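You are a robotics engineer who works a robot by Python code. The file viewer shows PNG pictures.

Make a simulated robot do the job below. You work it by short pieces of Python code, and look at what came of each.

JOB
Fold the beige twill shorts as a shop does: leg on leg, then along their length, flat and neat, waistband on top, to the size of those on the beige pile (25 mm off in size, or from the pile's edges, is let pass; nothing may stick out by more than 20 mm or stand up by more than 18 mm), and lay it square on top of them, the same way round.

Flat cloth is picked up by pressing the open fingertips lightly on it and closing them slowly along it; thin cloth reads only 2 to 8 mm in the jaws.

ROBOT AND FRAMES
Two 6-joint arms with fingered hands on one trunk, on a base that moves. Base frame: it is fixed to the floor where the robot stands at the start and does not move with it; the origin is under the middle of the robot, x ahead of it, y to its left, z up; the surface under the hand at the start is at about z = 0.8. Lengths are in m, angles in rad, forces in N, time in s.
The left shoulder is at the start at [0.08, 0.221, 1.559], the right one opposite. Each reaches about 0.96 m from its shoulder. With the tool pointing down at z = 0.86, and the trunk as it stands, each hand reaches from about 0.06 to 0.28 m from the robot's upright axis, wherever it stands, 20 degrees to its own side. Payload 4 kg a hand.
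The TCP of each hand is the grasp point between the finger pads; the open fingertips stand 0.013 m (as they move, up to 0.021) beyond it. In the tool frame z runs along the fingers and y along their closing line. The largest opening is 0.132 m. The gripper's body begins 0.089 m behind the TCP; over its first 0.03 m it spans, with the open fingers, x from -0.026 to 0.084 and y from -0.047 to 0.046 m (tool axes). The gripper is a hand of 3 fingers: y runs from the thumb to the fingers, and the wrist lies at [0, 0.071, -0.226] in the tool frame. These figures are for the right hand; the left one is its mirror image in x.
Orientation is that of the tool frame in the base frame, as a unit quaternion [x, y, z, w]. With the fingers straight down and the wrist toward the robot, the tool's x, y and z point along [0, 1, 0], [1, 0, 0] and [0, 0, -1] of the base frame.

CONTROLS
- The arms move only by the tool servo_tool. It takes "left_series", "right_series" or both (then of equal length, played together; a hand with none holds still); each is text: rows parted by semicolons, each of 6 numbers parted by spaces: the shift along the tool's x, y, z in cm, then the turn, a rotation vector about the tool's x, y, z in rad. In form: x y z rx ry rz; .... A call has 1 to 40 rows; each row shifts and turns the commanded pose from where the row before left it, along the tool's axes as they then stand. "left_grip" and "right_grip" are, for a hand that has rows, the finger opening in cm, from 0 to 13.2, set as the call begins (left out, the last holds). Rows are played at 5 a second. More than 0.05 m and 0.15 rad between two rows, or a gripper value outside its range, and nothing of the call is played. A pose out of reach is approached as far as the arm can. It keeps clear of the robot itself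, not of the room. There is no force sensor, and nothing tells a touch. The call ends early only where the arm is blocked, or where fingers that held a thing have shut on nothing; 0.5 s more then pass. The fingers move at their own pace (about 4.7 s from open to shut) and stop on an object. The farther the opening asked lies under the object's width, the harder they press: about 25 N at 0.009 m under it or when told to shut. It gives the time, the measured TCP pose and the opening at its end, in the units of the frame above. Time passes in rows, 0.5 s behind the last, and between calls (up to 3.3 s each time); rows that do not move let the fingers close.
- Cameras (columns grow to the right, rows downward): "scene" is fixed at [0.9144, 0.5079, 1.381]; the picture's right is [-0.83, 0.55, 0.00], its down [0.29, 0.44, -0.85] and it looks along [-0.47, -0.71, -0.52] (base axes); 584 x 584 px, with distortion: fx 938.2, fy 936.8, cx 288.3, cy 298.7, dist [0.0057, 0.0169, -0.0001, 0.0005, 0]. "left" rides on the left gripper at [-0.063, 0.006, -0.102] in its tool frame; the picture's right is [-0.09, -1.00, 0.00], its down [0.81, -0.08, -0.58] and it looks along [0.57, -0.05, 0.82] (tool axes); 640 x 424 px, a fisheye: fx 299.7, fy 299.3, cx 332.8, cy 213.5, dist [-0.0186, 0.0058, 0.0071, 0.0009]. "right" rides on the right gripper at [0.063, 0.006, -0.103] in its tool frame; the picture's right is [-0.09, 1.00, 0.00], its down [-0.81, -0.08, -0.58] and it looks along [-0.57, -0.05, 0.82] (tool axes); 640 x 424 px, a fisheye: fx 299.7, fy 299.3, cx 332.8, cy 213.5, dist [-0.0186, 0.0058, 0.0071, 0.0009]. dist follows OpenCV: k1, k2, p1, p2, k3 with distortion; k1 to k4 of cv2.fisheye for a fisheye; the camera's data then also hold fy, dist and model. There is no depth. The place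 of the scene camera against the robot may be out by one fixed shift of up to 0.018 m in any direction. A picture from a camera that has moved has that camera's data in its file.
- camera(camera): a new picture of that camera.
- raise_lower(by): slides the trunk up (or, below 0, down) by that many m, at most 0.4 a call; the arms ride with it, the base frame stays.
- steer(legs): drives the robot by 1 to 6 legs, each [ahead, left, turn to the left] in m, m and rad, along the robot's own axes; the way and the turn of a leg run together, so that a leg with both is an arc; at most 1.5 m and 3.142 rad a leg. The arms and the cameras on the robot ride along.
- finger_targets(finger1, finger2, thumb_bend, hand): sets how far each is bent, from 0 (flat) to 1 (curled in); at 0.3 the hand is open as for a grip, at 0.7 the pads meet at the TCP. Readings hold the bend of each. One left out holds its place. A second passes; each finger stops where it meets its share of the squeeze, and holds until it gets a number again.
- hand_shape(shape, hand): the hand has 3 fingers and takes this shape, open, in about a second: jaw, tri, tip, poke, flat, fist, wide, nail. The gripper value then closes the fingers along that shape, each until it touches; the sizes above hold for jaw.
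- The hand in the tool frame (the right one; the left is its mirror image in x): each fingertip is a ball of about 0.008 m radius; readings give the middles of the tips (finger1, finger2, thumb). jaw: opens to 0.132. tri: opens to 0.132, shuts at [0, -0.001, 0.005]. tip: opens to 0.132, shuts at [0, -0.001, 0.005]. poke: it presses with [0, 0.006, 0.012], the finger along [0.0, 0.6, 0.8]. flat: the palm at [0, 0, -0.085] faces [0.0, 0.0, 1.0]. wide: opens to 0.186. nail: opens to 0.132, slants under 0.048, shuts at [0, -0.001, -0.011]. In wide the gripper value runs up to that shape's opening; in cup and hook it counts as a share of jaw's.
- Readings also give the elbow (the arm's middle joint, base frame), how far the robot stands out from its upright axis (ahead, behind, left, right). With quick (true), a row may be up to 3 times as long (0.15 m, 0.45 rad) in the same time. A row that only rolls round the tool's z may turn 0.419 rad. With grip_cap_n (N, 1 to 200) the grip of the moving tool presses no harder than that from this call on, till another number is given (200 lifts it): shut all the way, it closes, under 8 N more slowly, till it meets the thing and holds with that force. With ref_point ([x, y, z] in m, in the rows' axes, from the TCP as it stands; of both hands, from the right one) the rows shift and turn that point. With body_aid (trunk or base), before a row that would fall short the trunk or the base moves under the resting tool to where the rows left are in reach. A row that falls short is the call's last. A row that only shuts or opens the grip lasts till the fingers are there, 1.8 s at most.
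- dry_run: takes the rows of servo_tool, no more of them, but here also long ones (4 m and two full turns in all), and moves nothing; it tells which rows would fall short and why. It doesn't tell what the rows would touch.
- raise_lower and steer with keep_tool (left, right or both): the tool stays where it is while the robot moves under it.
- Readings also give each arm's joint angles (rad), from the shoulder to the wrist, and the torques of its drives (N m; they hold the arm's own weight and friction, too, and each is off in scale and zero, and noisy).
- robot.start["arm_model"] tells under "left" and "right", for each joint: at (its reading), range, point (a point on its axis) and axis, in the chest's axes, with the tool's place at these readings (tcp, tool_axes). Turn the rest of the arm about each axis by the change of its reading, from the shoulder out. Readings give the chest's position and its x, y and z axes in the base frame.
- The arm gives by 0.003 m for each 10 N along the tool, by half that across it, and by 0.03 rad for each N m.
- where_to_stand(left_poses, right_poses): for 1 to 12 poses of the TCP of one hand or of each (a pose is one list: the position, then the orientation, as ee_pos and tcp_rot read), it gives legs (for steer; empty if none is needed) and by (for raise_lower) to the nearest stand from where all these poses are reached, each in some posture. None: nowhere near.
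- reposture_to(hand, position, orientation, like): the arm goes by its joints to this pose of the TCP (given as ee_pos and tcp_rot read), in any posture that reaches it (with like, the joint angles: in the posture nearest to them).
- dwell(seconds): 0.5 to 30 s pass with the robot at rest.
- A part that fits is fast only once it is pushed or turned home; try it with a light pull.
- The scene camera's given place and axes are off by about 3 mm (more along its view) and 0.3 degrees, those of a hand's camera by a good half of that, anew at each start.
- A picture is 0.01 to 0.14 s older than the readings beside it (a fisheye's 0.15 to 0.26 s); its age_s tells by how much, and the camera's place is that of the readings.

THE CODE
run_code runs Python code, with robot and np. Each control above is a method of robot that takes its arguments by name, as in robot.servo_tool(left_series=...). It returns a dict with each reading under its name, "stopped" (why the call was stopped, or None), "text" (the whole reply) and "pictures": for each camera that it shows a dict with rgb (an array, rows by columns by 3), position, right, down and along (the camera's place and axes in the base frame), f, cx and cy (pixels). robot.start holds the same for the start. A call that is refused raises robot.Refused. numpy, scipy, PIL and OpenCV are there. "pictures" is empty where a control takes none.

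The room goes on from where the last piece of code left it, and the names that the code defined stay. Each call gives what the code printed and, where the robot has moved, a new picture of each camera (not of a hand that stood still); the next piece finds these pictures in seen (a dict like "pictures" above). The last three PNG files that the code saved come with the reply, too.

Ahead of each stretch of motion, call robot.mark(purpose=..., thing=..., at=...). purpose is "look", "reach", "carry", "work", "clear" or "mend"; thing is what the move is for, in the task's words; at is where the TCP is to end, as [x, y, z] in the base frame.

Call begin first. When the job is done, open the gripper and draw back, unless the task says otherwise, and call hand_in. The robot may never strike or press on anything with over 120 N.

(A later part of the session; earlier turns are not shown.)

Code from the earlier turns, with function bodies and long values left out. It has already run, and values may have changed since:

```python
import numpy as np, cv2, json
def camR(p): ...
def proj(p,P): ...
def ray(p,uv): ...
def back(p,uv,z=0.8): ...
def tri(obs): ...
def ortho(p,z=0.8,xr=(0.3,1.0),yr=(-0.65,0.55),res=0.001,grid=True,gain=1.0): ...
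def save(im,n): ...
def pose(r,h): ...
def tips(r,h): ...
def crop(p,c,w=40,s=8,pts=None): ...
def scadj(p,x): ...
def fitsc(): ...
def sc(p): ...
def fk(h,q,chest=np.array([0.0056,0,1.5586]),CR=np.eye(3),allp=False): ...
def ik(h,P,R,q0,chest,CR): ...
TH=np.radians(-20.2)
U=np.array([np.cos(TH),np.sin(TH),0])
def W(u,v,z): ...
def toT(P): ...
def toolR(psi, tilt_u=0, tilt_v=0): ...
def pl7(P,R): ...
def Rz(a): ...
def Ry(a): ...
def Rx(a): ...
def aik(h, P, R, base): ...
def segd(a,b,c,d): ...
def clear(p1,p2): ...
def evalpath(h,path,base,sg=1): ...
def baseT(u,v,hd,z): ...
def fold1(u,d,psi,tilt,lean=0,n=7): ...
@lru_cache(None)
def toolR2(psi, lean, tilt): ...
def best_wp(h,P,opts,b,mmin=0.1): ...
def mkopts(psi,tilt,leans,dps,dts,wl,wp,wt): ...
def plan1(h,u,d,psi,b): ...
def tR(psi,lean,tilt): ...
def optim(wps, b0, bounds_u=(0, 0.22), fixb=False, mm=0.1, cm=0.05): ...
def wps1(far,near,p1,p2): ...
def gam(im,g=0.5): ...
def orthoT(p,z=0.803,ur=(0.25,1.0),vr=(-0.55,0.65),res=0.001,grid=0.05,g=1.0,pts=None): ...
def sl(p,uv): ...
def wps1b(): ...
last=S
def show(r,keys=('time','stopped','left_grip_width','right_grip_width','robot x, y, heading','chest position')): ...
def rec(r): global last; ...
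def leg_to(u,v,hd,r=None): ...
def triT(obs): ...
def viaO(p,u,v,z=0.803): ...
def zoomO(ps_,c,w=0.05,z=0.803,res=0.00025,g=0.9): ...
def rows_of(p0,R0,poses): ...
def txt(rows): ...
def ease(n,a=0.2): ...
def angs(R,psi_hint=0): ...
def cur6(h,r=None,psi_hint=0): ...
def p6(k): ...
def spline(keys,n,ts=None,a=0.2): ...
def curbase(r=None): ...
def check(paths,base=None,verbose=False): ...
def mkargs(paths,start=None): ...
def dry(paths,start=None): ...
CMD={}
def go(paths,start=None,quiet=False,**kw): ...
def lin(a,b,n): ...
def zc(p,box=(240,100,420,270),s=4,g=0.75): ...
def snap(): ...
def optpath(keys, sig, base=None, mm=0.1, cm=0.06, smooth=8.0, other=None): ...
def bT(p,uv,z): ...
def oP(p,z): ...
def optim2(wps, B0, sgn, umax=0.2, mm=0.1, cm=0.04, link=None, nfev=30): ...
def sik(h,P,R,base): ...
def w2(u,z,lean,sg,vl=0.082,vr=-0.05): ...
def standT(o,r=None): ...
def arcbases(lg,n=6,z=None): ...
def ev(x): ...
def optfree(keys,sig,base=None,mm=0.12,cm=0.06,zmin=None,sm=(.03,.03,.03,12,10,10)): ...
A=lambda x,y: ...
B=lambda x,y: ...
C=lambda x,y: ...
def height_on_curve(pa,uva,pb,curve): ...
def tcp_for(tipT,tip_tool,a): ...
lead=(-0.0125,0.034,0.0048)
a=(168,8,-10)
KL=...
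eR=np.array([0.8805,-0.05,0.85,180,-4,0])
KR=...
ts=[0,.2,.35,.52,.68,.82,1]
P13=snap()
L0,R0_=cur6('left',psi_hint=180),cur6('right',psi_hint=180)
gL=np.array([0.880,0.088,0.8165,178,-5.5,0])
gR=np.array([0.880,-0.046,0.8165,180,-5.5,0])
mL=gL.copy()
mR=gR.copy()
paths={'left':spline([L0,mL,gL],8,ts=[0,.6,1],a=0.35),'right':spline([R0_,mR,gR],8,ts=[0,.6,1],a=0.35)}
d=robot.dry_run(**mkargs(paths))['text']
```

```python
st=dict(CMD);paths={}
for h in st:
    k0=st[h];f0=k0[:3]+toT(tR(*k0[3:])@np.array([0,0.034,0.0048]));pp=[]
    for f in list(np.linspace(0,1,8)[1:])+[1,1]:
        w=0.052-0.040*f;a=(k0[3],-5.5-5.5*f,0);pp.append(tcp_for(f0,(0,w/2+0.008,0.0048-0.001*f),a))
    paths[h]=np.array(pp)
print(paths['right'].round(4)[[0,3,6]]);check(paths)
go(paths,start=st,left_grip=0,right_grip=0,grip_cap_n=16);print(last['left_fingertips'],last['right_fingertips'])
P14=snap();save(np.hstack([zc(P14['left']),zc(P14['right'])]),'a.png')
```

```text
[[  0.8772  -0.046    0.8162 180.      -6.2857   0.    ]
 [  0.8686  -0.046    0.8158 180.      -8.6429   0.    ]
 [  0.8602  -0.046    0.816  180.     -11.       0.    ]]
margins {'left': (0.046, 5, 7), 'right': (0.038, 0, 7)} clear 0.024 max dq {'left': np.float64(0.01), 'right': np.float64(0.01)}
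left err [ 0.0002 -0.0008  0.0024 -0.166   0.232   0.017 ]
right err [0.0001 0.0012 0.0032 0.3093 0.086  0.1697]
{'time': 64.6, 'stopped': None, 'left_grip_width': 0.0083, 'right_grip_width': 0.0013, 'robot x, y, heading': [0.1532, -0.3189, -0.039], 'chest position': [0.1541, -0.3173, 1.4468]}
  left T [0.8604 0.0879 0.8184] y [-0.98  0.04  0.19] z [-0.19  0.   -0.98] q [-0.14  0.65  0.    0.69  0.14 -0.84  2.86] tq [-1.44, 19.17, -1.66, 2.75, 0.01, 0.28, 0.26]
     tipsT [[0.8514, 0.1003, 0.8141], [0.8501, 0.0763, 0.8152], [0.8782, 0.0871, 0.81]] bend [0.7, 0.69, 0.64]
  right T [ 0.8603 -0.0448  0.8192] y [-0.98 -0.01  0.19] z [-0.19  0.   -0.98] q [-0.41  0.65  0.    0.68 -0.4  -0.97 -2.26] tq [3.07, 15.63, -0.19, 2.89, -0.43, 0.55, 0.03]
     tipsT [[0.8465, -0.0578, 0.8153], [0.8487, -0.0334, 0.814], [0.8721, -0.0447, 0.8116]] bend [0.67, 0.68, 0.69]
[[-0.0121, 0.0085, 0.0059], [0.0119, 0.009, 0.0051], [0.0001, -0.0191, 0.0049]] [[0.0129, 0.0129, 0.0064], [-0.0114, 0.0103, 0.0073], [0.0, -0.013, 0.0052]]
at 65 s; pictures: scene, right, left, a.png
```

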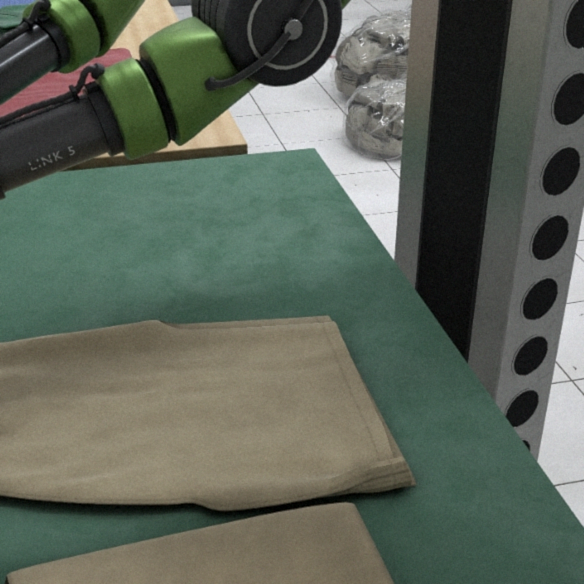

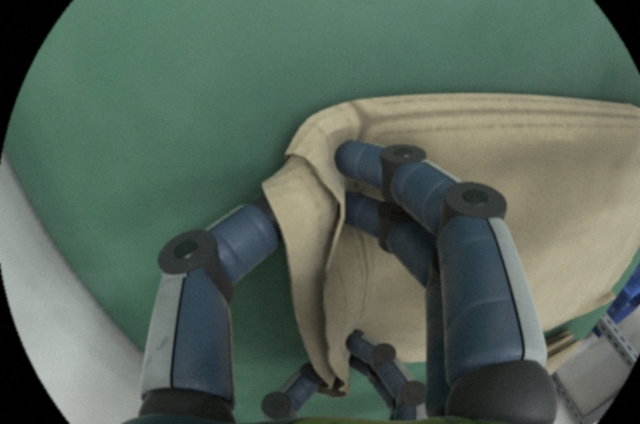

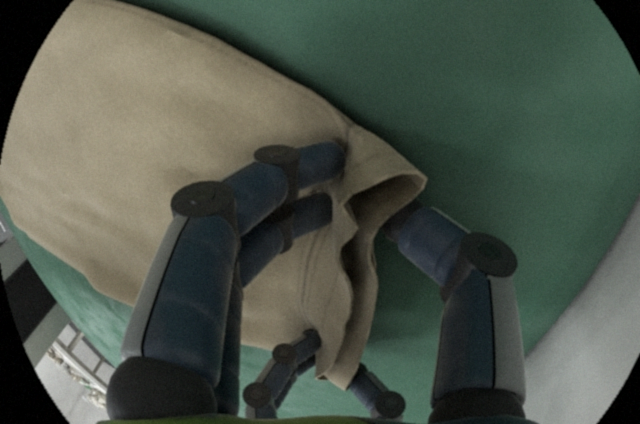

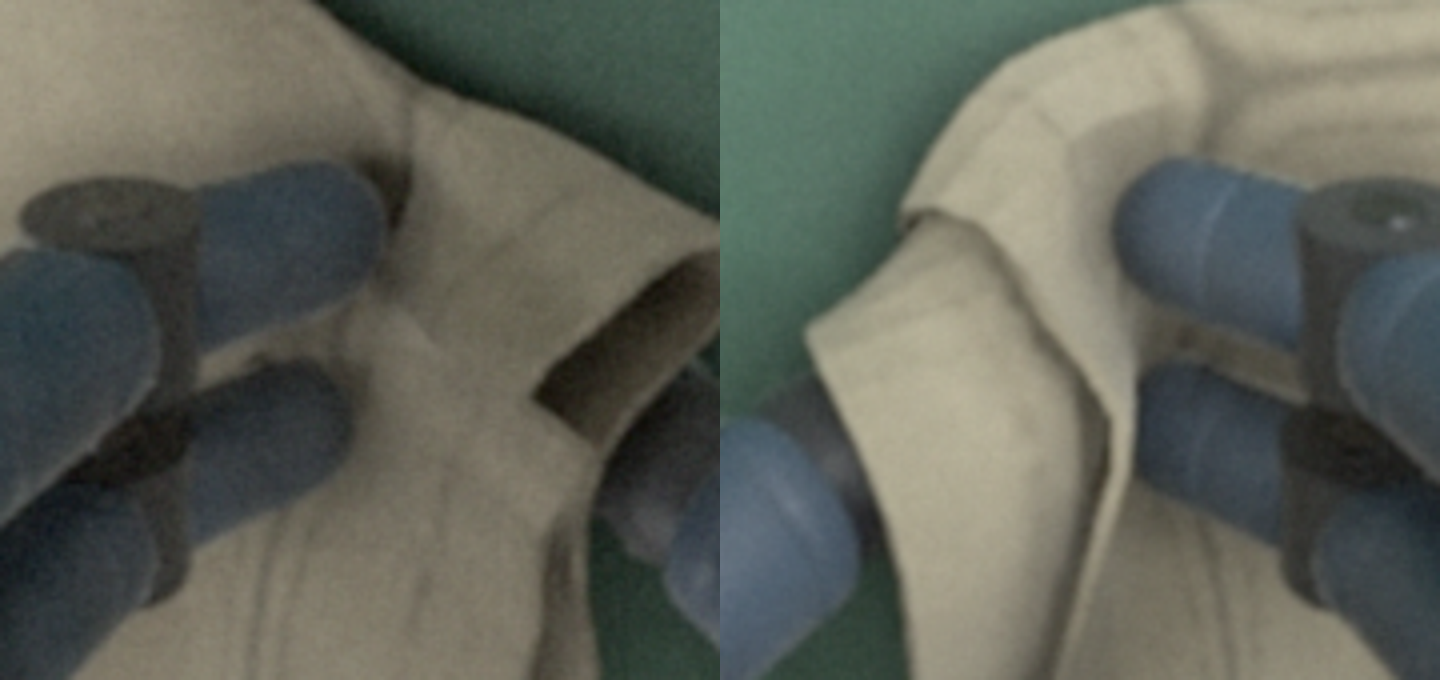

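```python
robot.mark(purpose='work',thing='beige twill shorts: fold along their length',at=W(0.41,0.088,0.83).round(3).tolist())
st=dict(CMD);paths={}
for h in st:
    k=st[h];paths[h]=np.array([k+[0,0,dz,0,0,0]+np.array([du,0,0,dp,dl,0]) for du,dz,dl,dp in((0,0.002,0,0),(0,0.003,0,0),(0,0.004,0,0),(-0.001,0.009,0,0),(-0.004,0.017,0,0),(-0.009,0.027,0.5,0),(-0.015,0.038,1,0),(-0.022,0.049,1.5,0))])
check(paths);go(paths,start=st);print(last['left_fingertips'],last['right_fingertips'])
P15=snap();save(np.hstack([zc(P15['left'],(230,60,470,330),3,0.6),zc(P15['right'],(200,60,440,330),3,0.7)]),'a.png')
save(np.hstack([zc(P15['left'],(250,300,430,424),4,0.6),zc(P15['right'],(250,300,430,424),4,0.6)]),'b.png')
```

```text
margins {'left': (0.054, 0, 7), 'right': (0.049, 0, 7)} clear 0.025 max dq {'left': np.float64(0.1), 'right': np.float64(0.09)}
left err [-0.0004 -0.0005  0.0007 -0.1141 -0.1544 -0.2232]
right err [-0.0005  0.0003  0.0002  0.2843  0.0737 -0.3024]
{'time': 68.3, 'stopped': None, 'left_grip_width': 0.0056, 'right_grip_width': 0.0023, 'robot x, y, heading': [0.1533, -0.319, -0.039], 'chest position': [0.1562, -0.3174, 1.4467]}
  left T [0.8378 0.0882 0.8657] y [-0.99  0.04  0.17] z [-0.17 -0.   -0.99] q [-0.13  0.49  0.    1.1   0.14 -1.08  2.89] tq [0.05, 20.11, -1.64, 5.84, -0.19, 0.1, 0.16]
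     tipsT [[0.8336, 0.1006, 0.8609], [0.8315, 0.0765, 0.8626], [0.8498, 0.0884, 0.8619]] bend [0.72, 0.71, 0.66]
  right T [ 0.8377 -0.0457  0.8652] y [-0.99 -0.    0.16] z [-0.16 -0.01 -0.99] q [-0.45  0.52  0.    1.06 -0.39 -1.19 -2.31] tq [3.02, 16.55, -0.72, 4.47, -0.58, 0.28, 0.08]
     tipsT [[0.8277, -0.0573, 0.8604], [0.828, -0.0336, 0.8615], [0.847, -0.0453, 0.8606]] bend [0.69, 0.7, 0.69]
[[-0.0123, 0.0038, 0.0054], [0.0119, 0.0052, 0.0041], [-0.0007, -0.0125, 0.0017]] [[0.0116, 0.0091, 0.0064], [-0.0121, 0.0089, 0.0052], [-0.0003, -0.0099, 0.003]]
at 68 s; pictures: scene, right, left, a.png, b.png
```

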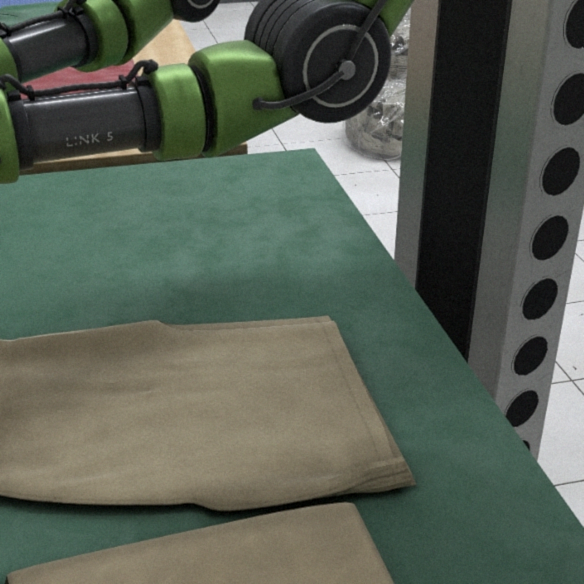

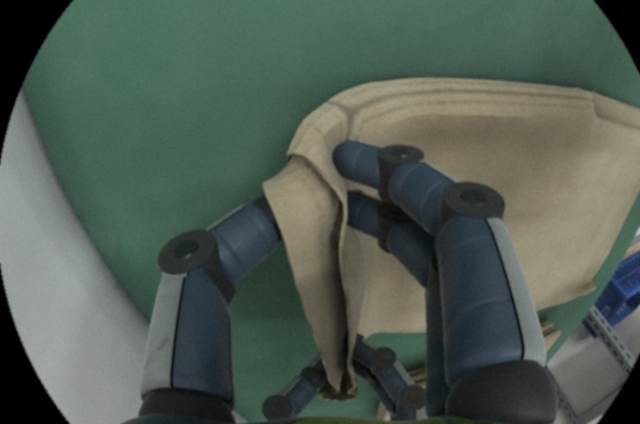

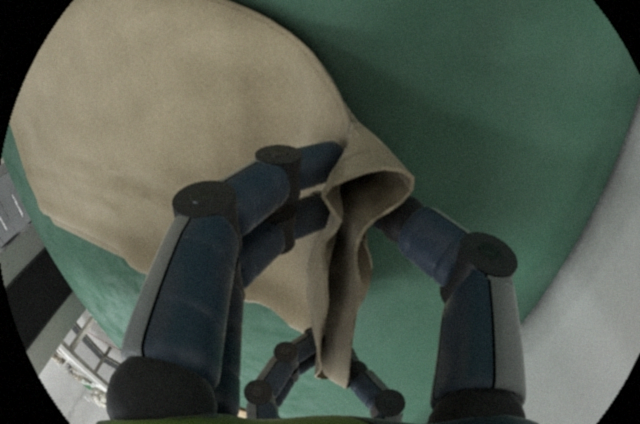

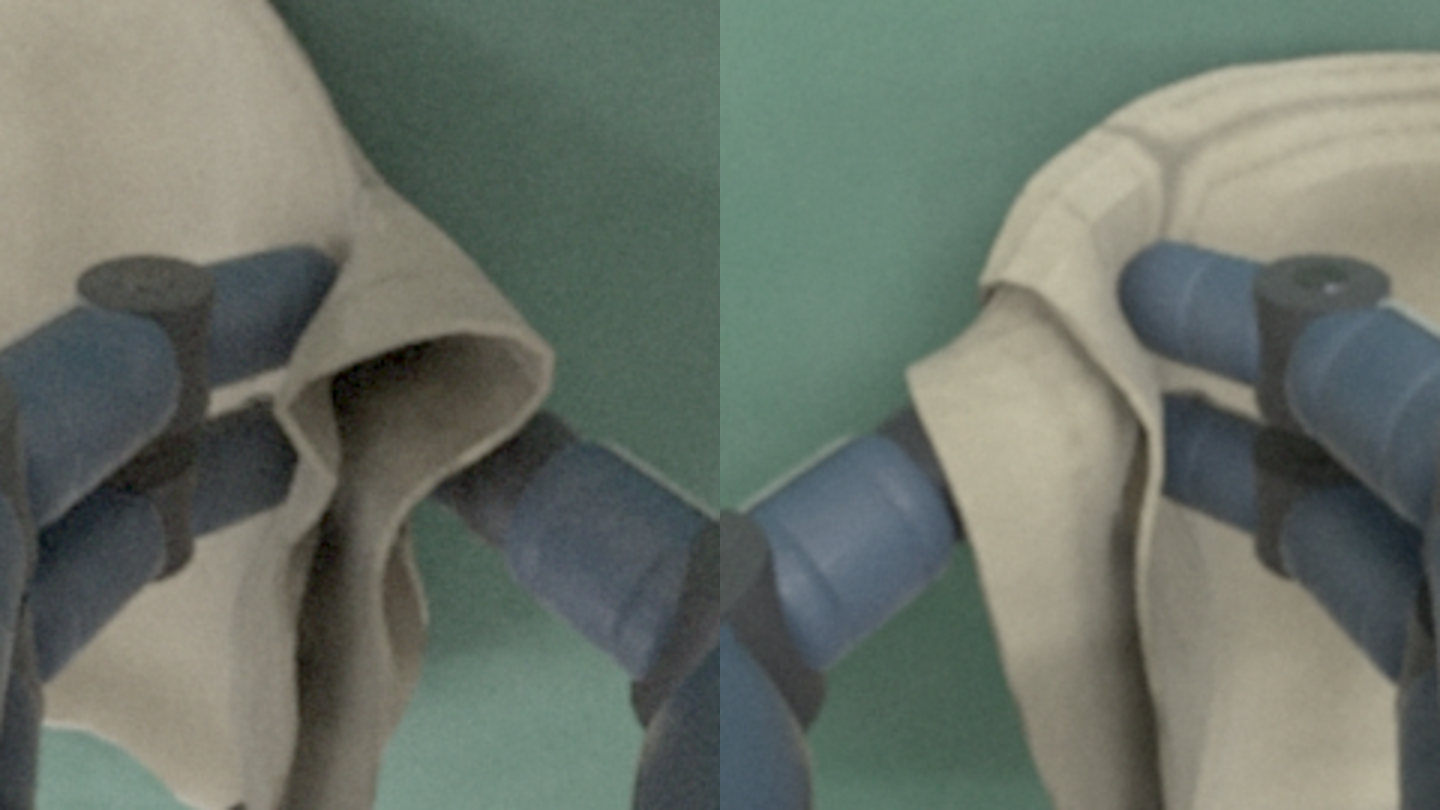

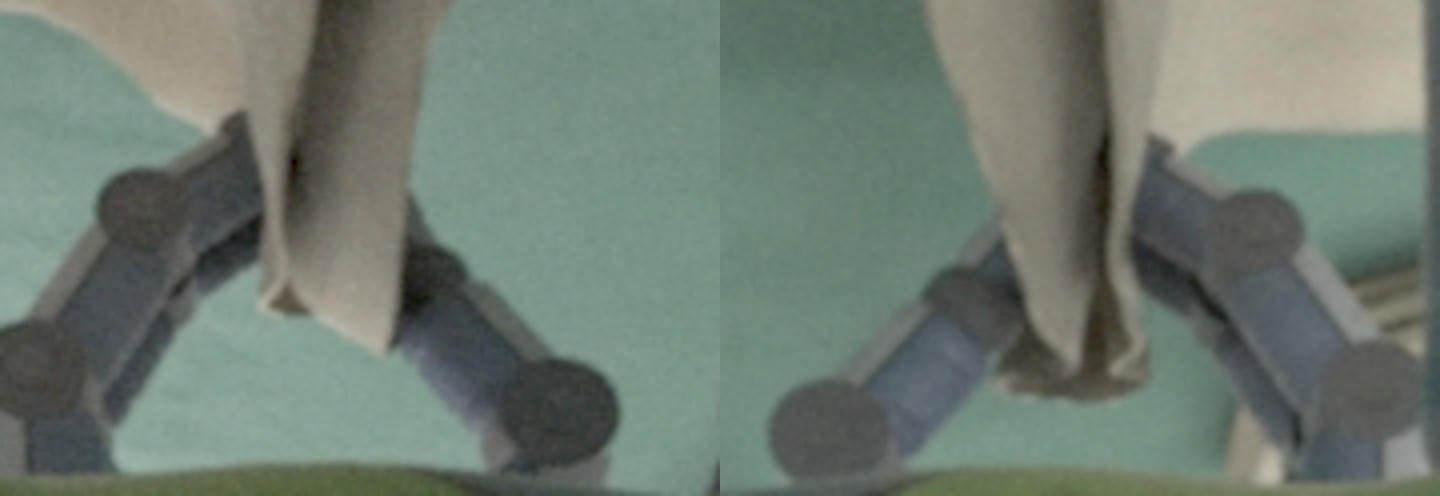

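```python
st=dict(CMD)
K1={h:np.array([st[h],[0.79,st[h][1],0.918,st[h][3]-(1.5 if h=='left' else 0),-4,0],[0.752,st[h][1],0.953,st[h][3]-(2.5 if h=='left' else 0),2,0],[0.727,st[h][1],0.967,st[h][3]-(3 if h=='left' else 0),6,0]]) for h in st}
paths={h:spline(K1[h],11,ts=[0,.47,.82,1],a=0.2) for h in st}
check(paths);d=robot.dry_run(**mkargs(paths,st))['text'];print(d)
x,y,th,cz=curbase();pB=np.array([x,y,0])-0.19*U;bB=(pB[0],pB[1],th,cz)
K2={h:np.array([K1[h][-1]-[0.19,0,0,0,0,0],[0.49,st[h][1],0.932,178 if h=='left' else 180,22,0],[0.445,st[h][1]+0.001,0.878,179 if h=='left' else 180,38,0],[0.41,st[h][1]+0.002,0.835,180,50,0]]) for h in st}
check({h:spline(K2[h],14) for h in st},base=bB)
if d.startswith('every row'):
    go(paths,start=st)
```

```text
margins {'left': (0.118, 0, 6), 'right': (0.433, 0, 7)} clear 0.025 max dq {'left': np.float64(0.11), 'right': np.float64(0.09)}
every row is in reach
left fingertips at the last pose, as now bent (base frame): [[0.715, -0.155, 0.961], [0.704, -0.176, 0.962], [0.725, -0.173, 0.966]]
right fingertips at the last pose, as now bent (base frame): [[0.654, -0.303, 0.961], [0.662, -0.28, 0.961], [0.676, -0.298, 0.965]]
margins {'left': (0.172, 13, 8), 'right': (0.395, 13, 5)} clear 0.008 max dq {'left': np.float64(0.3), 'right': np.float64(0.11)}
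left err [ 0.0004  0.001   0.     -0.1     0.1486 -0.0853]
right err [-0.      0.0001  0.0001  0.3909 -0.0172  0.1805]
{'time': 71.1, 'stopped': None, 'left_grip_width': 0.0056, 'right_grip_width': 0.0026, 'robot x, y, heading': [0.1533, -0.319, -0.039], 'chest position': [0.1547, -0.3171, 1.4467]}
  left T [0.7274 0.0897 0.967 ] y [-0.99  0.09 -0.11] z [ 0.11 -0.   -0.99] q [-0.03  0.06  0.    1.95  0.27 -1.24  2.79] tq [-0.26, 11.01, -1.98, 6.36, -0.34, 0.42, 0.2]
     tipsT [[0.7253, 0.1023, 0.9613], [0.7226, 0.0782, 0.9625], [0.7407, 0.0881, 0.9654]] bend [0.72, 0.72, 0.66]
  right T [ 0.727  -0.0459  0.9671] y [-0.99 -0.01 -0.1 ] z [ 0.1   0.   -0.99] q [-0.71  0.22  0.    1.74 -0.66 -1.48 -2.23] tq [3.17, 11.21, -0.67, 4.78, -0.71, 0.09, -0.13]
     tipsT [[0.7187, -0.0575, 0.9598], [0.7196, -0.0332, 0.9612], [0.7374, -0.0458, 0.964]] bend [0.7, 0.7, 0.69]
at 71 s; pictures: scene, right, left
```

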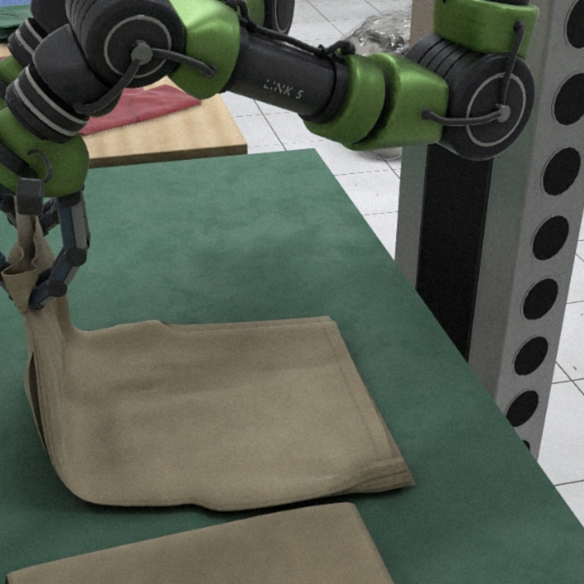

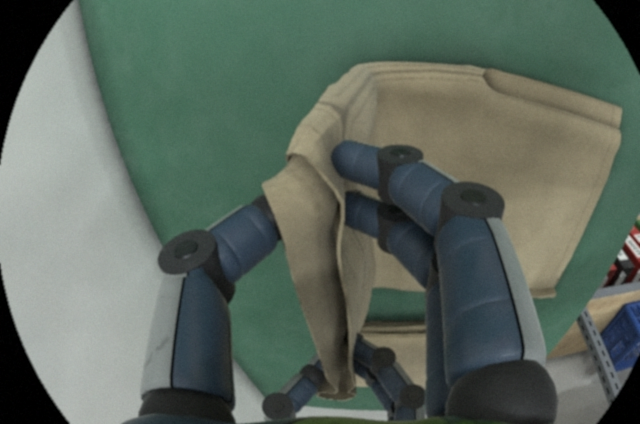

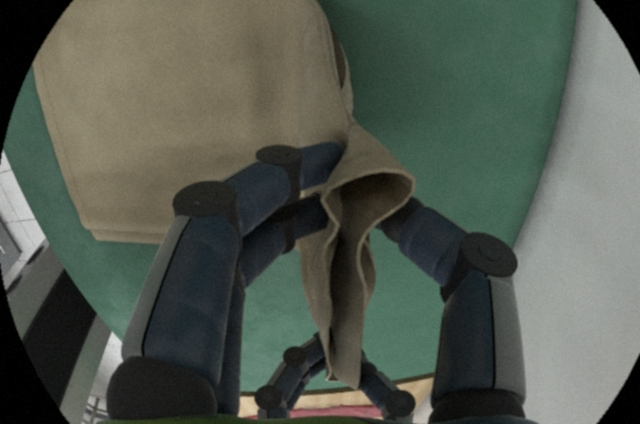

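```python
P16=dict(seen)
x,y,th=last['robot x, y, heading'];d=Rz(-th)@(-0.18*U)
r=rec(robot.steer(legs=[[float(d[0]),float(d[1]),0.0]]));show(r)
x,y,th=r['robot x, y, heading'];print(toT([x,y,0]),np.degrees(th-TH))
```

```text
{'time': 74.8, 'stopped': None, 'left_grip_width': 0.0056, 'right_grip_width': 0.0026, 'robot x, y, heading': [-0.0154, -0.2542, -0.036], 'chest position': [-0.014, -0.2553, 1.4467]}
  left T [0.5468 0.0901 0.9667] y [-0.99  0.09 -0.11] z [ 0.11 -0.   -0.99] q [-0.04  0.06  0.    1.95  0.27 -1.25  2.79] tq [-0.83, 10.31, -1.1, 7.19, -0.2, 0.32, 0.2]
     tipsT [[0.5447, 0.1026, 0.961], [0.5421, 0.0786, 0.9622], [0.5602, 0.0885, 0.9651]] bend [0.72, 0.72, 0.66]
  right T [ 0.5465 -0.0451  0.9666] y [-0.99 -0.01 -0.1 ] z [ 0.1   0.   -0.99] q [-0.71  0.22  0.    1.74 -0.66 -1.48 -2.23] tq [1.42, 10.98, -0.63, 5.25, -0.8, 0.16, -0.05]
     tipsT [[0.5382, -0.0567, 0.9593], [0.539, -0.0324, 0.9607], [0.557, -0.045, 0.9635]] bend [0.7, 0.7, 0.69]
[ 0.07332201 -0.24388252  0.        ] 18.137351937529036
at 75 s; pictures: scene, right, left
```

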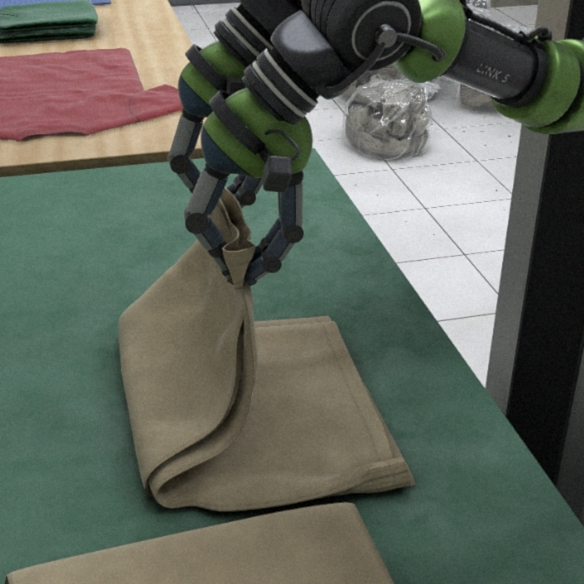

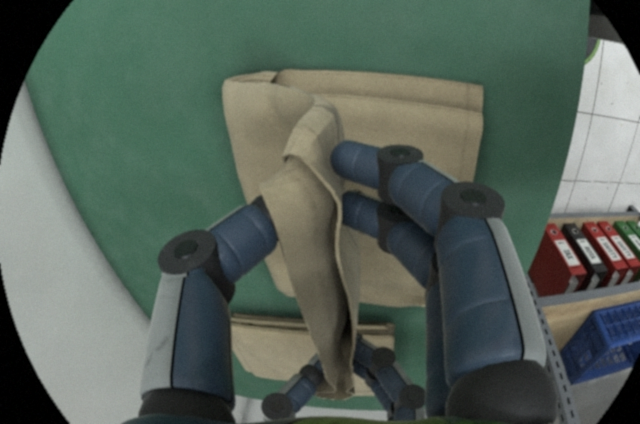

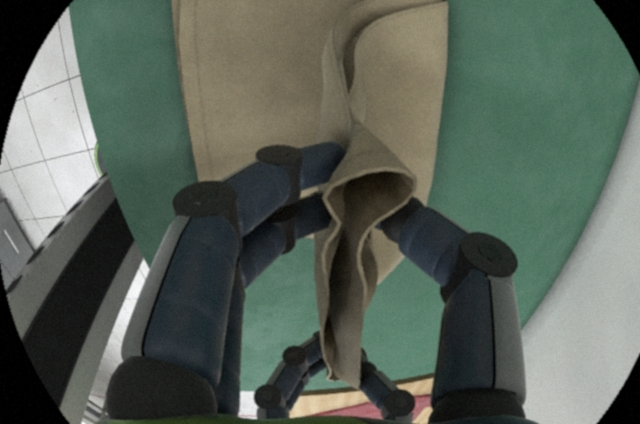

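```python
P17=dict(seen)
save(zc(P17['scene'],(90,170,430,530),3,0.7),'a.png')
save(np.hstack([orthoT(sc(P17['scene']),z=0.812,vr=(-0.15,0.3),ur=(0.33,0.75),res=0.0007,grid=0.02,g=0.8),orthoT(P17['right'],z=0.812,vr=(-0.15,0.3),ur=(0.33,0.75),res=0.0007,grid=0.02,g=0.8)]),'b.png')
save(orthoT(P17['left'],z=0.812,vr=(-0.15,0.3),ur=(0.33,0.75),res=0.0007,grid=0.02,g=0.8),'c.png')
```

```text
at 75 s; pictures: a.png, b.png, c.png
```

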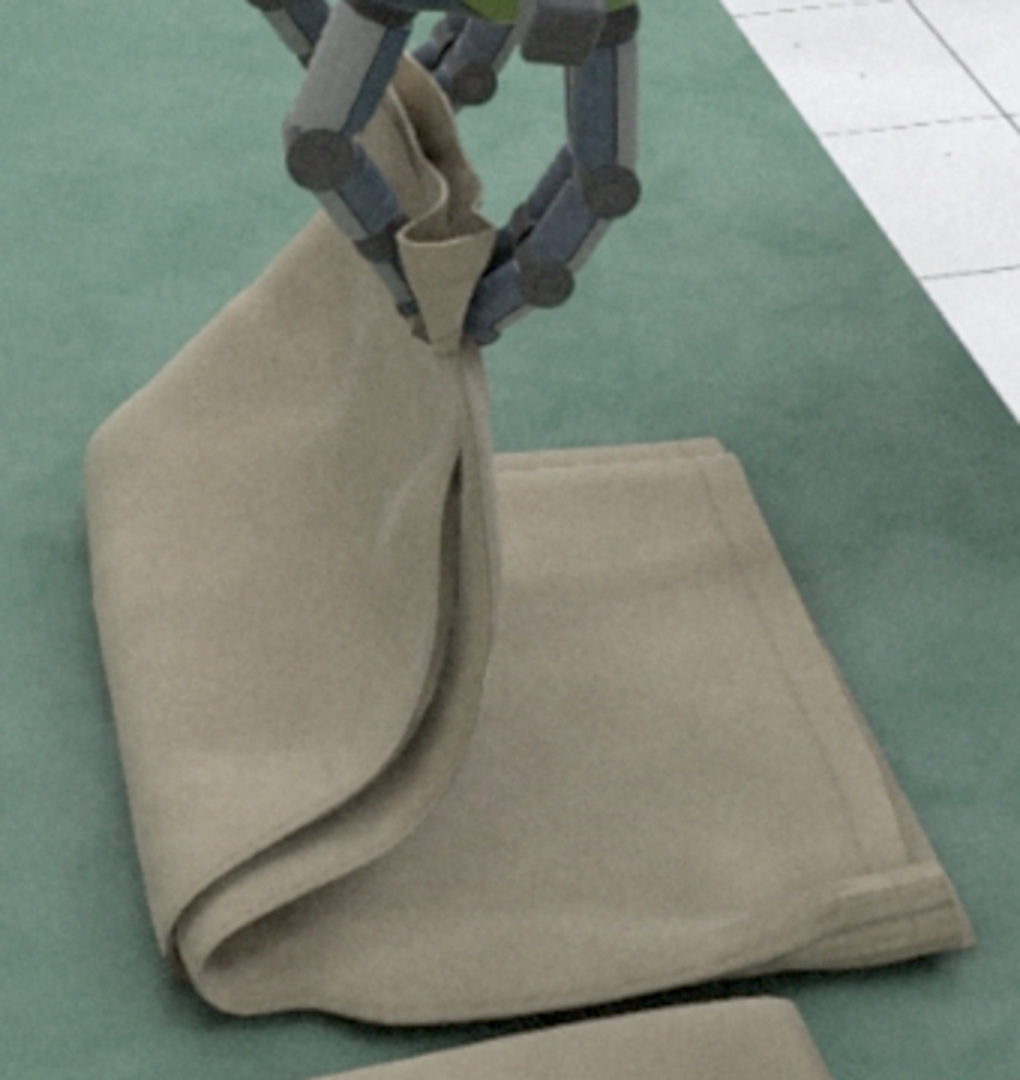

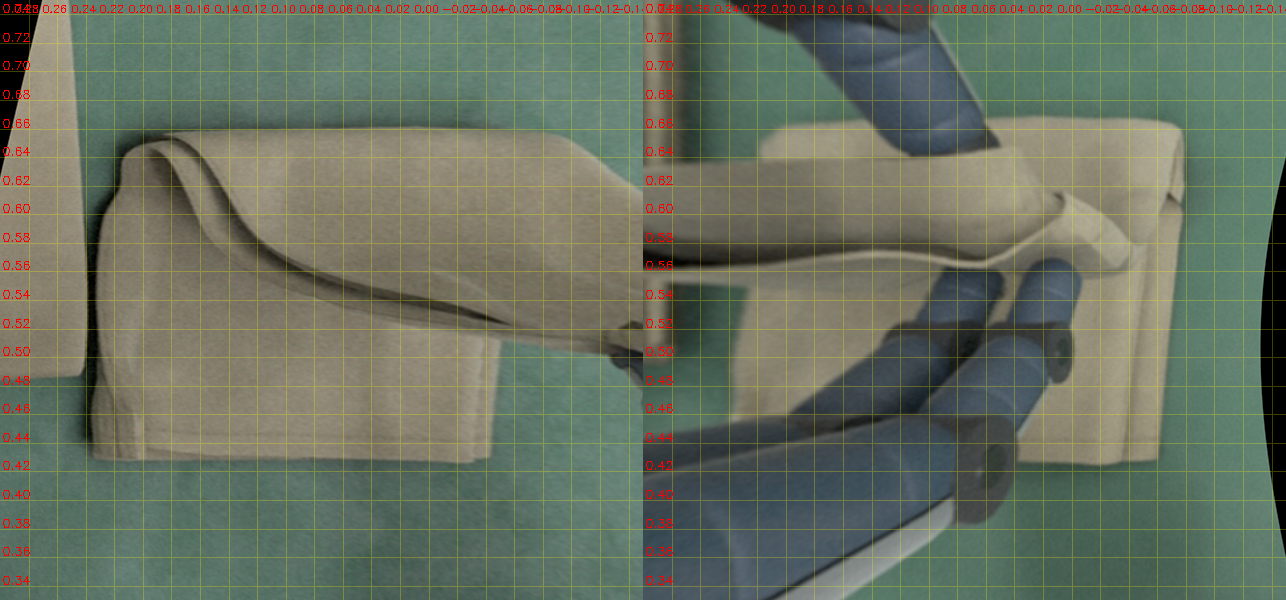

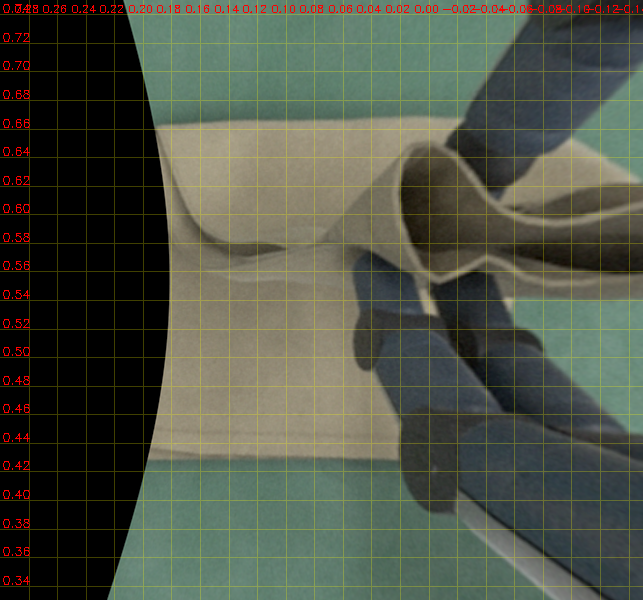

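```python
L0,R0_=cur6('left',psi_hint=180),cur6('right',psi_hint=180)
K2={'left':np.array([L0,[0.495,0.090,0.93,177,22,-1],[0.452,0.090,0.882,178,38,-2],[0.424,0.090,0.848,178,47,-3]]),
    'right':np.array([R0_,[0.495,-0.045,0.93,180,22,1],[0.452,-0.045,0.882,181,38,2],[0.424,-0.045,0.848,181,47,3]])}
paths={h:spline(K2[h],16,ts=[0,.37,.74,1],a=0.2) for h in K2}
check(paths);d=robot.dry_run(**mkargs(paths))['text'];print(d)
if d.startswith('every row'):
    go(paths);P18=snap()
    save(zc(P18['scene'],(130,260,450,530),4,0.7),'a.png')
    save(np.hstack([orthoT(sc(P18['scene']),z=0.815,vr=(-0.15,0.3),ur=(0.33,0.75),res=0.0007,grid=0.02,g=0.8),orthoT(P18['right'],z=0.815,vr=(-0.15,0.3),ur=(0.33,0.75),res=0.0007,grid=0.02,g=0.8)]),'b.png')
```

```text
margins {'left': (0.205, 15, 8), 'right': (0.444, 15, 5)} clear 0.021 max dq {'left': np.float64(0.22), 'right': np.float64(0.08)}
left hand would fall short: row 13, 14, 15, 16 (row 13: the arm would meet the robot's body; short by 0.013 m and 0.052 rad; the last pose is in reach with the trunk moved by 0.1 m; with body_aid the robot looks for a place from which the rows are in reach)
left fingertips at the last pose, as now bent (base frame): [[0.433, -0.051, 0.842], [0.424, -0.073, 0.843], [0.438, -0.066, 0.856]]
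right fingertips at the last pose, as now bent (base frame): [[0.376, -0.199, 0.838], [0.384, -0.176, 0.839], [0.391, -0.192, 0.853]]
at 75 s; pictures: scene
```

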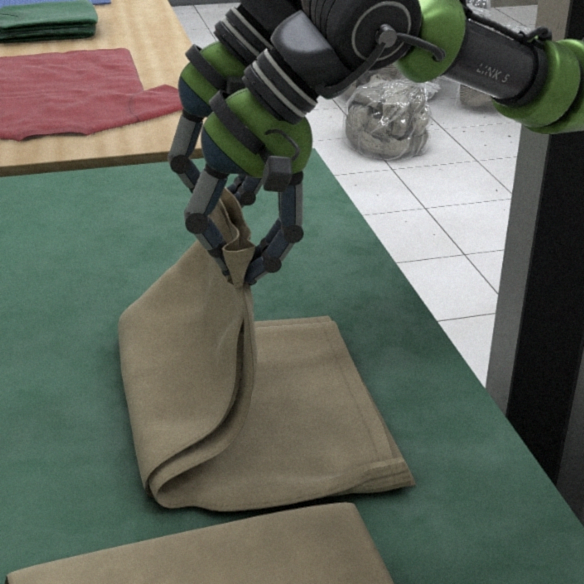

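```python
def elbR(h,k,b):
    pt=sik(h,*p6(k),b)[2];return (Rz(-b[2])@(pt[1]-np.array([b[0],b[1],0]))).round(3)
for i in(9,11,12,15): print(i+1,elbR('left',paths['left'][i],curbase()))
x,y,th,cz=curbase()
for bk in(0.04,0.06,0.08,0.1):
    pB=np.array([x,y,0])-bk*U;bB=(pB[0],pB[1],th,cz)
    print(bk,[elbR('left',k,bB).tolist() for k in([0.412,0.09,0.835,178,50,-3],[0.375,0.09,0.86,178,40,-3],[0.36,0.09,0.9,178,25,-3])],
      [sik('left',*p6(k),bB)[1].min().round(2) for k in([0.412,0.09,0.835,178,50,-3],[0.375,0.09,0.86,178,40,-3],[0.36,0.09,0.9,178,25,-3])],
      [sik(h,*p6([0.615,v,0.82,180,-12,0]),bB)[1].min().round(2) for h,v in(('left',0.16),('right',-0.03))])
```

```text
10 [-0.036  0.2    1.089]
12 [-0.05   0.187  1.095]
13 [-0.053  0.18   1.097]
16 [-0.052  0.169  1.098]
0.04 [[-0.032, 0.188, 1.089], [-0.062, 0.168, 1.102], [-0.062, 0.179, 1.101]] [np.float64(0.26), np.float64(0.22), np.float64(0.28)] [np.float64(0.09), np.float64(0.1)]
0.06 [[-0.019, 0.197, 1.084], [-0.051, 0.181, 1.096], [-0.049, 0.19, 1.094]] [np.float64(0.31), np.float64(0.27), np.float64(0.33)] [np.float64(-0.04), np.float64(0.01)]
0.08 [[-0.005, 0.205, 1.08], [-0.039, 0.192, 1.091], [-0.033, 0.199, 1.088]] [np.float64(0.36), np.float64(0.32), np.float64(0.39)] [np.float64(-0.17), np.float64(-0.09)]
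0.1 [[0.01, 0.211, 1.077], [-0.025, 0.201, 1.086], [-0.017, 0.206, 1.083]] [np.float64(0.41), np.float64(0.37), np.float64(0.44)] [np.float64(-0.3), np.float64(-0.19)]
at 75 s; pictures: none, as the robot has not moved
```

```python
x,y,th=last['robot x, y, heading'];d=Rz(-th)@(-0.08*U)
r=rec(robot.steer(legs=[[float(d[0]),float(d[1]),0.0]],keep_tool='both'))
x,y,th=r['robot x, y, heading'];print(toT([x,y,0]),np.degrees(th-TH),r['time'],r['stopped'])
L0,R0_=cur6('left',psi_hint=180),cur6('right',psi_hint=180);print(L0.round(3),R0_.round(3))
K2={'left':np.array([L0,[0.495,0.090,0.93,177,22,-1],[0.452,0.090,0.882,178,38,-2],[0.424,0.090,0.848,178,47,-3]]),
    'right':np.array([R0_,[0.495,-0.045,0.93,180,22,1],[0.452,-0.045,0.882,181,38,2],[0.424,-0.045,0.848,181,47,3]])}
paths={h:spline(K2[h],16,ts=[0,.37,.74,1],a=0.2) for h in K2}
check(paths);d=robot.dry_run(**mkargs(paths))['text'];print(d)
if d.startswith('every row'):
    go(paths);P18=snap()
    save(zc(P18['scene'],(130,260,450,530),4,0.7),'a.png')
    save(np.hstack([orthoT(sc(P18['scene']),z=0.815,vr=(-0.15,0.3),ur=(0.33,0.75),res=0.0007,grid=0.02,g=0.8),orthoT(P18['right'],z=0.815,vr=(-0.15,0.3),ur=(0.33,0.75),res=0.0007,grid=0.02,g=0.8)]),'b.png')
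```

```text
[-0.0131496  -0.24575626  0.        ] 18.080056158015957 77.5 None
[  0.546   0.089   0.967 174.997   6.145  -0.08 ] [  0.546  -0.046   0.967 180.391   5.983   0.18 ]
margins {'left': (0.188, 0, 6), 'right': (0.629, 15, 7)} clear 0.026 max dq {'left': np.float64(0.25), 'right': np.float64(0.09)}
every row is in reach
left fingertips at the last pose, as now bent (base frame): [[0.434, -0.051, 0.841], [0.425, -0.073, 0.843], [0.439, -0.066, 0.855]]
right fingertips at the last pose, as now bent (base frame): [[0.377, -0.199, 0.838], [0.385, -0.177, 0.839], [0.392, -0.192, 0.853]]
left err [-0.0003  0.0003  0.0006  0.0043 -0.0738  0.1471]
right err [ 0.0005  0.0002  0.0005  0.1969 -0.2066  0.0736]
{'time': 81.5, 'stopped': None, 'left_grip_width': 0.0056, 'right_grip_width': 0.0023, 'robot x, y, heading': [-0.0973, -0.226, -0.037], 'chest position': [-0.092, -0.2272, 1.4467]}
  left T [0.4237 0.0903 0.8486] y [-0.68 -0.   -0.73] z [ 0.73 -0.03 -0.68] q [ 0.16 -0.32  0.    1.62  1.93 -0.54  1.15] tq [-0.03, 3.59, -1.86, 6.33, 0.4, -0.44, 0.16]
     tipsT [[0.4254, 0.1029, 0.8421], [0.4234, 0.0783, 0.8431], [0.4344, 0.0908, 0.8573]] bend [0.72, 0.72, 0.66]
  right T [ 0.4245 -0.0448  0.8485] y [-0.68  0.02 -0.73] z [ 0.73  0.04 -0.68] q [-1.06  0.08  0.    1.24 -1.57 -1.35 -1.28] tq [1.84, 7.24, -0.42, 5.15, -0.82, -0.48, -0.06]
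     tipsT [[0.4222, -0.0564, 0.8393], [0.4236, -0.0327, 0.8407], [0.4344, -0.0448, 0.853]] bend [0.7, 0.7, 0.69]
at 82 s; pictures: scene, right, left, a.png, b.png
```

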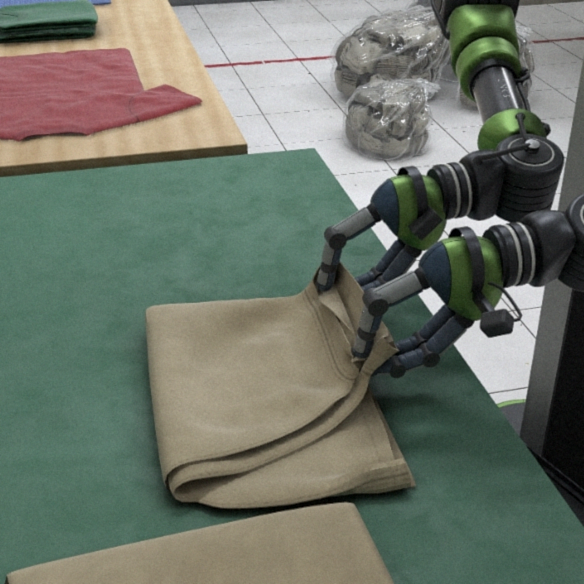

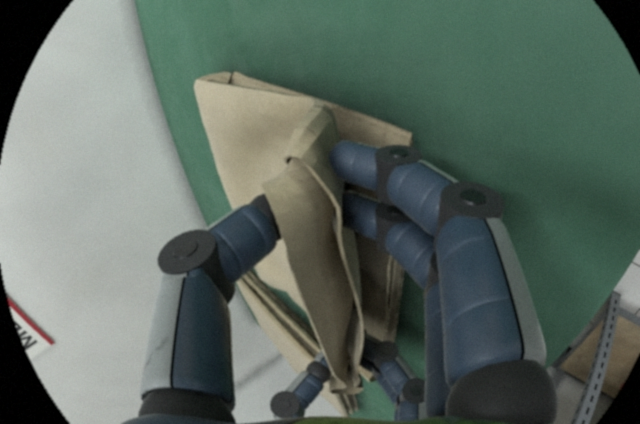

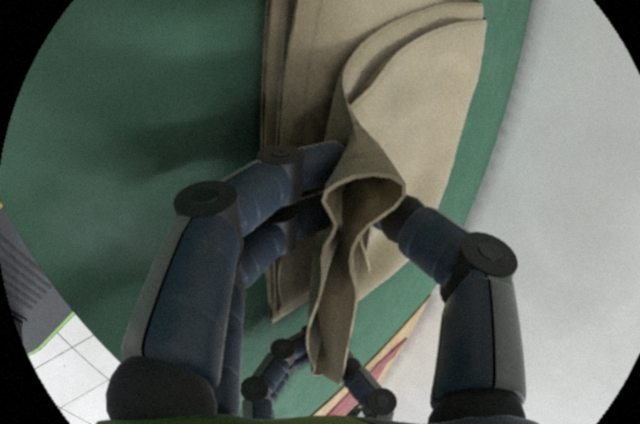

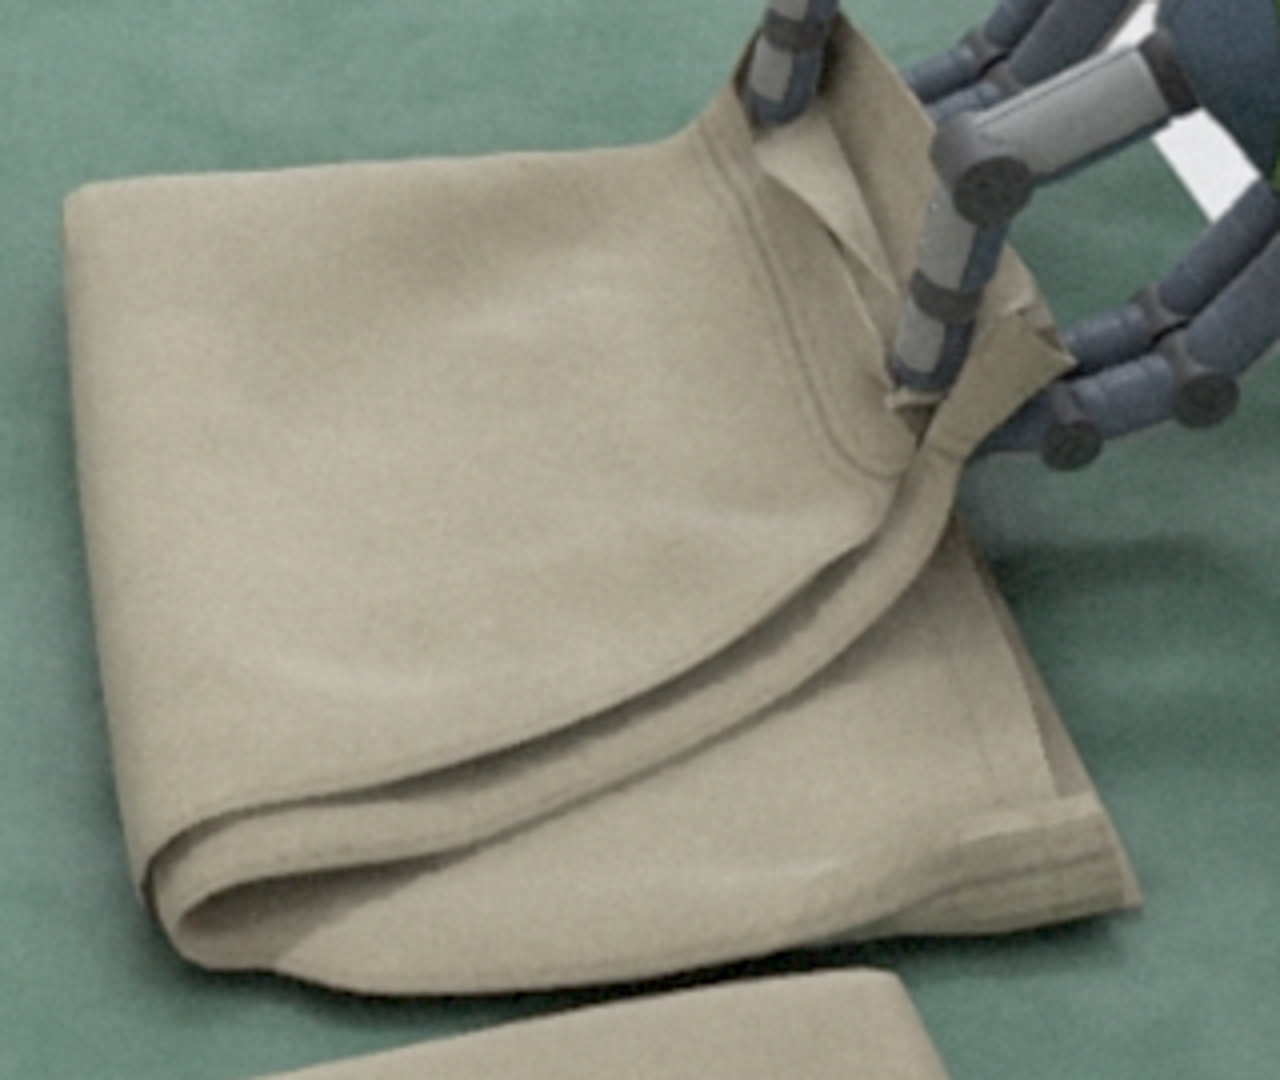

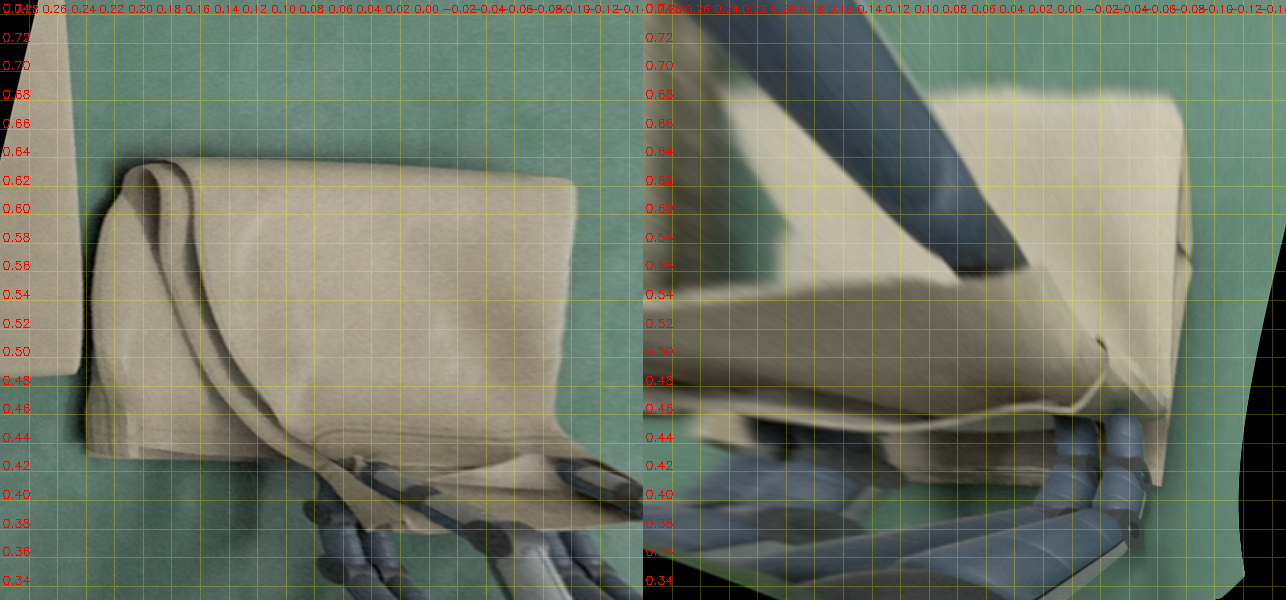

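```python
st=dict(CMD)
eL=np.array([0.405,0.090,0.834,180,49,-2]);eR=np.array([0.415,-0.045,0.834,183,49,2])
paths={'left':spline([st['left'],eL],5,a=0.3),'right':spline([st['right'],eR],5,a=0.3)}
check(paths);d=robot.dry_run(**mkargs(paths,st))['text'];print(d[:200])
if d.startswith('every row'):
    go(paths,start=st,quiet=True);P19=snap()
    save(np.hstack([orthoT(sc(P19['scene']),z=0.815,vr=(-0.15,0.3),ur=(0.33,0.75),res=0.0007,grid=0.02,g=0.8),orthoT(P19['right'],z=0.805,vr=(-0.15,0.3),ur=(0.33,0.75),res=0.0007,grid=0.02,g=0.8)]),'b.png')
    st=dict(CMD)
    K={h:np.array([st[h],st[h]+[0,0,0.003,0,-2,0],st[h]+[-0.003,0,0.005,0,-4,0],st[h]+[-0.04,0,0.011,0,-8,0],st[h]+[-0.058,0,0.04,0,-18,0],st[h]+[-0.045,0,0.085,0,-28,0]]) for h in st}
    REL={h:spline(K[h],17,ts=[0,.13,.25,.55,.78,1],a=0) for h in K}
    check(REL);print(robot.dry_run(**mkargs(REL,st))['text'][:300])
```

```text
margins {'left': (0.361, 4, 8), 'right': (0.506, 4, 7)} clear 0.03 max dq {'left': np.float64(0.04), 'right': np.float64(0.02)}
every row is in reach
left fingertips at the last pose, as now bent (base frame): [[0.417, -0.045, 0.828], [0.407, -0.067, 0.829], [0.421, -0.058, 0.842]]
right fingertips at the last pose, as now ben
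left err [ 0.0001  0.      0.     -0.5901 -0.3721 -0.5111]
right err [ 0.0003 -0.0002  0.0004 -0.163  -0.0463 -0.2737]
margins {'left': (0.293, 10, 8), 'right': (0.536, 0, 7)} clear 0.028 max dq {'left': np.float64(0.18), 'right': np.float64(0.08)}
left hand would fall short: row 11, 12 (row 11: the arm would meet the robot's body; short by 0.008 m and 0.035 rad; another posture of the arm reaches the last pose; with body_aid the robot looks for a place from which the rows are in reach)
left fingertips at the last pose, as now bent (base frame
at 83 s; pictures: scene, right, left, b.png
```

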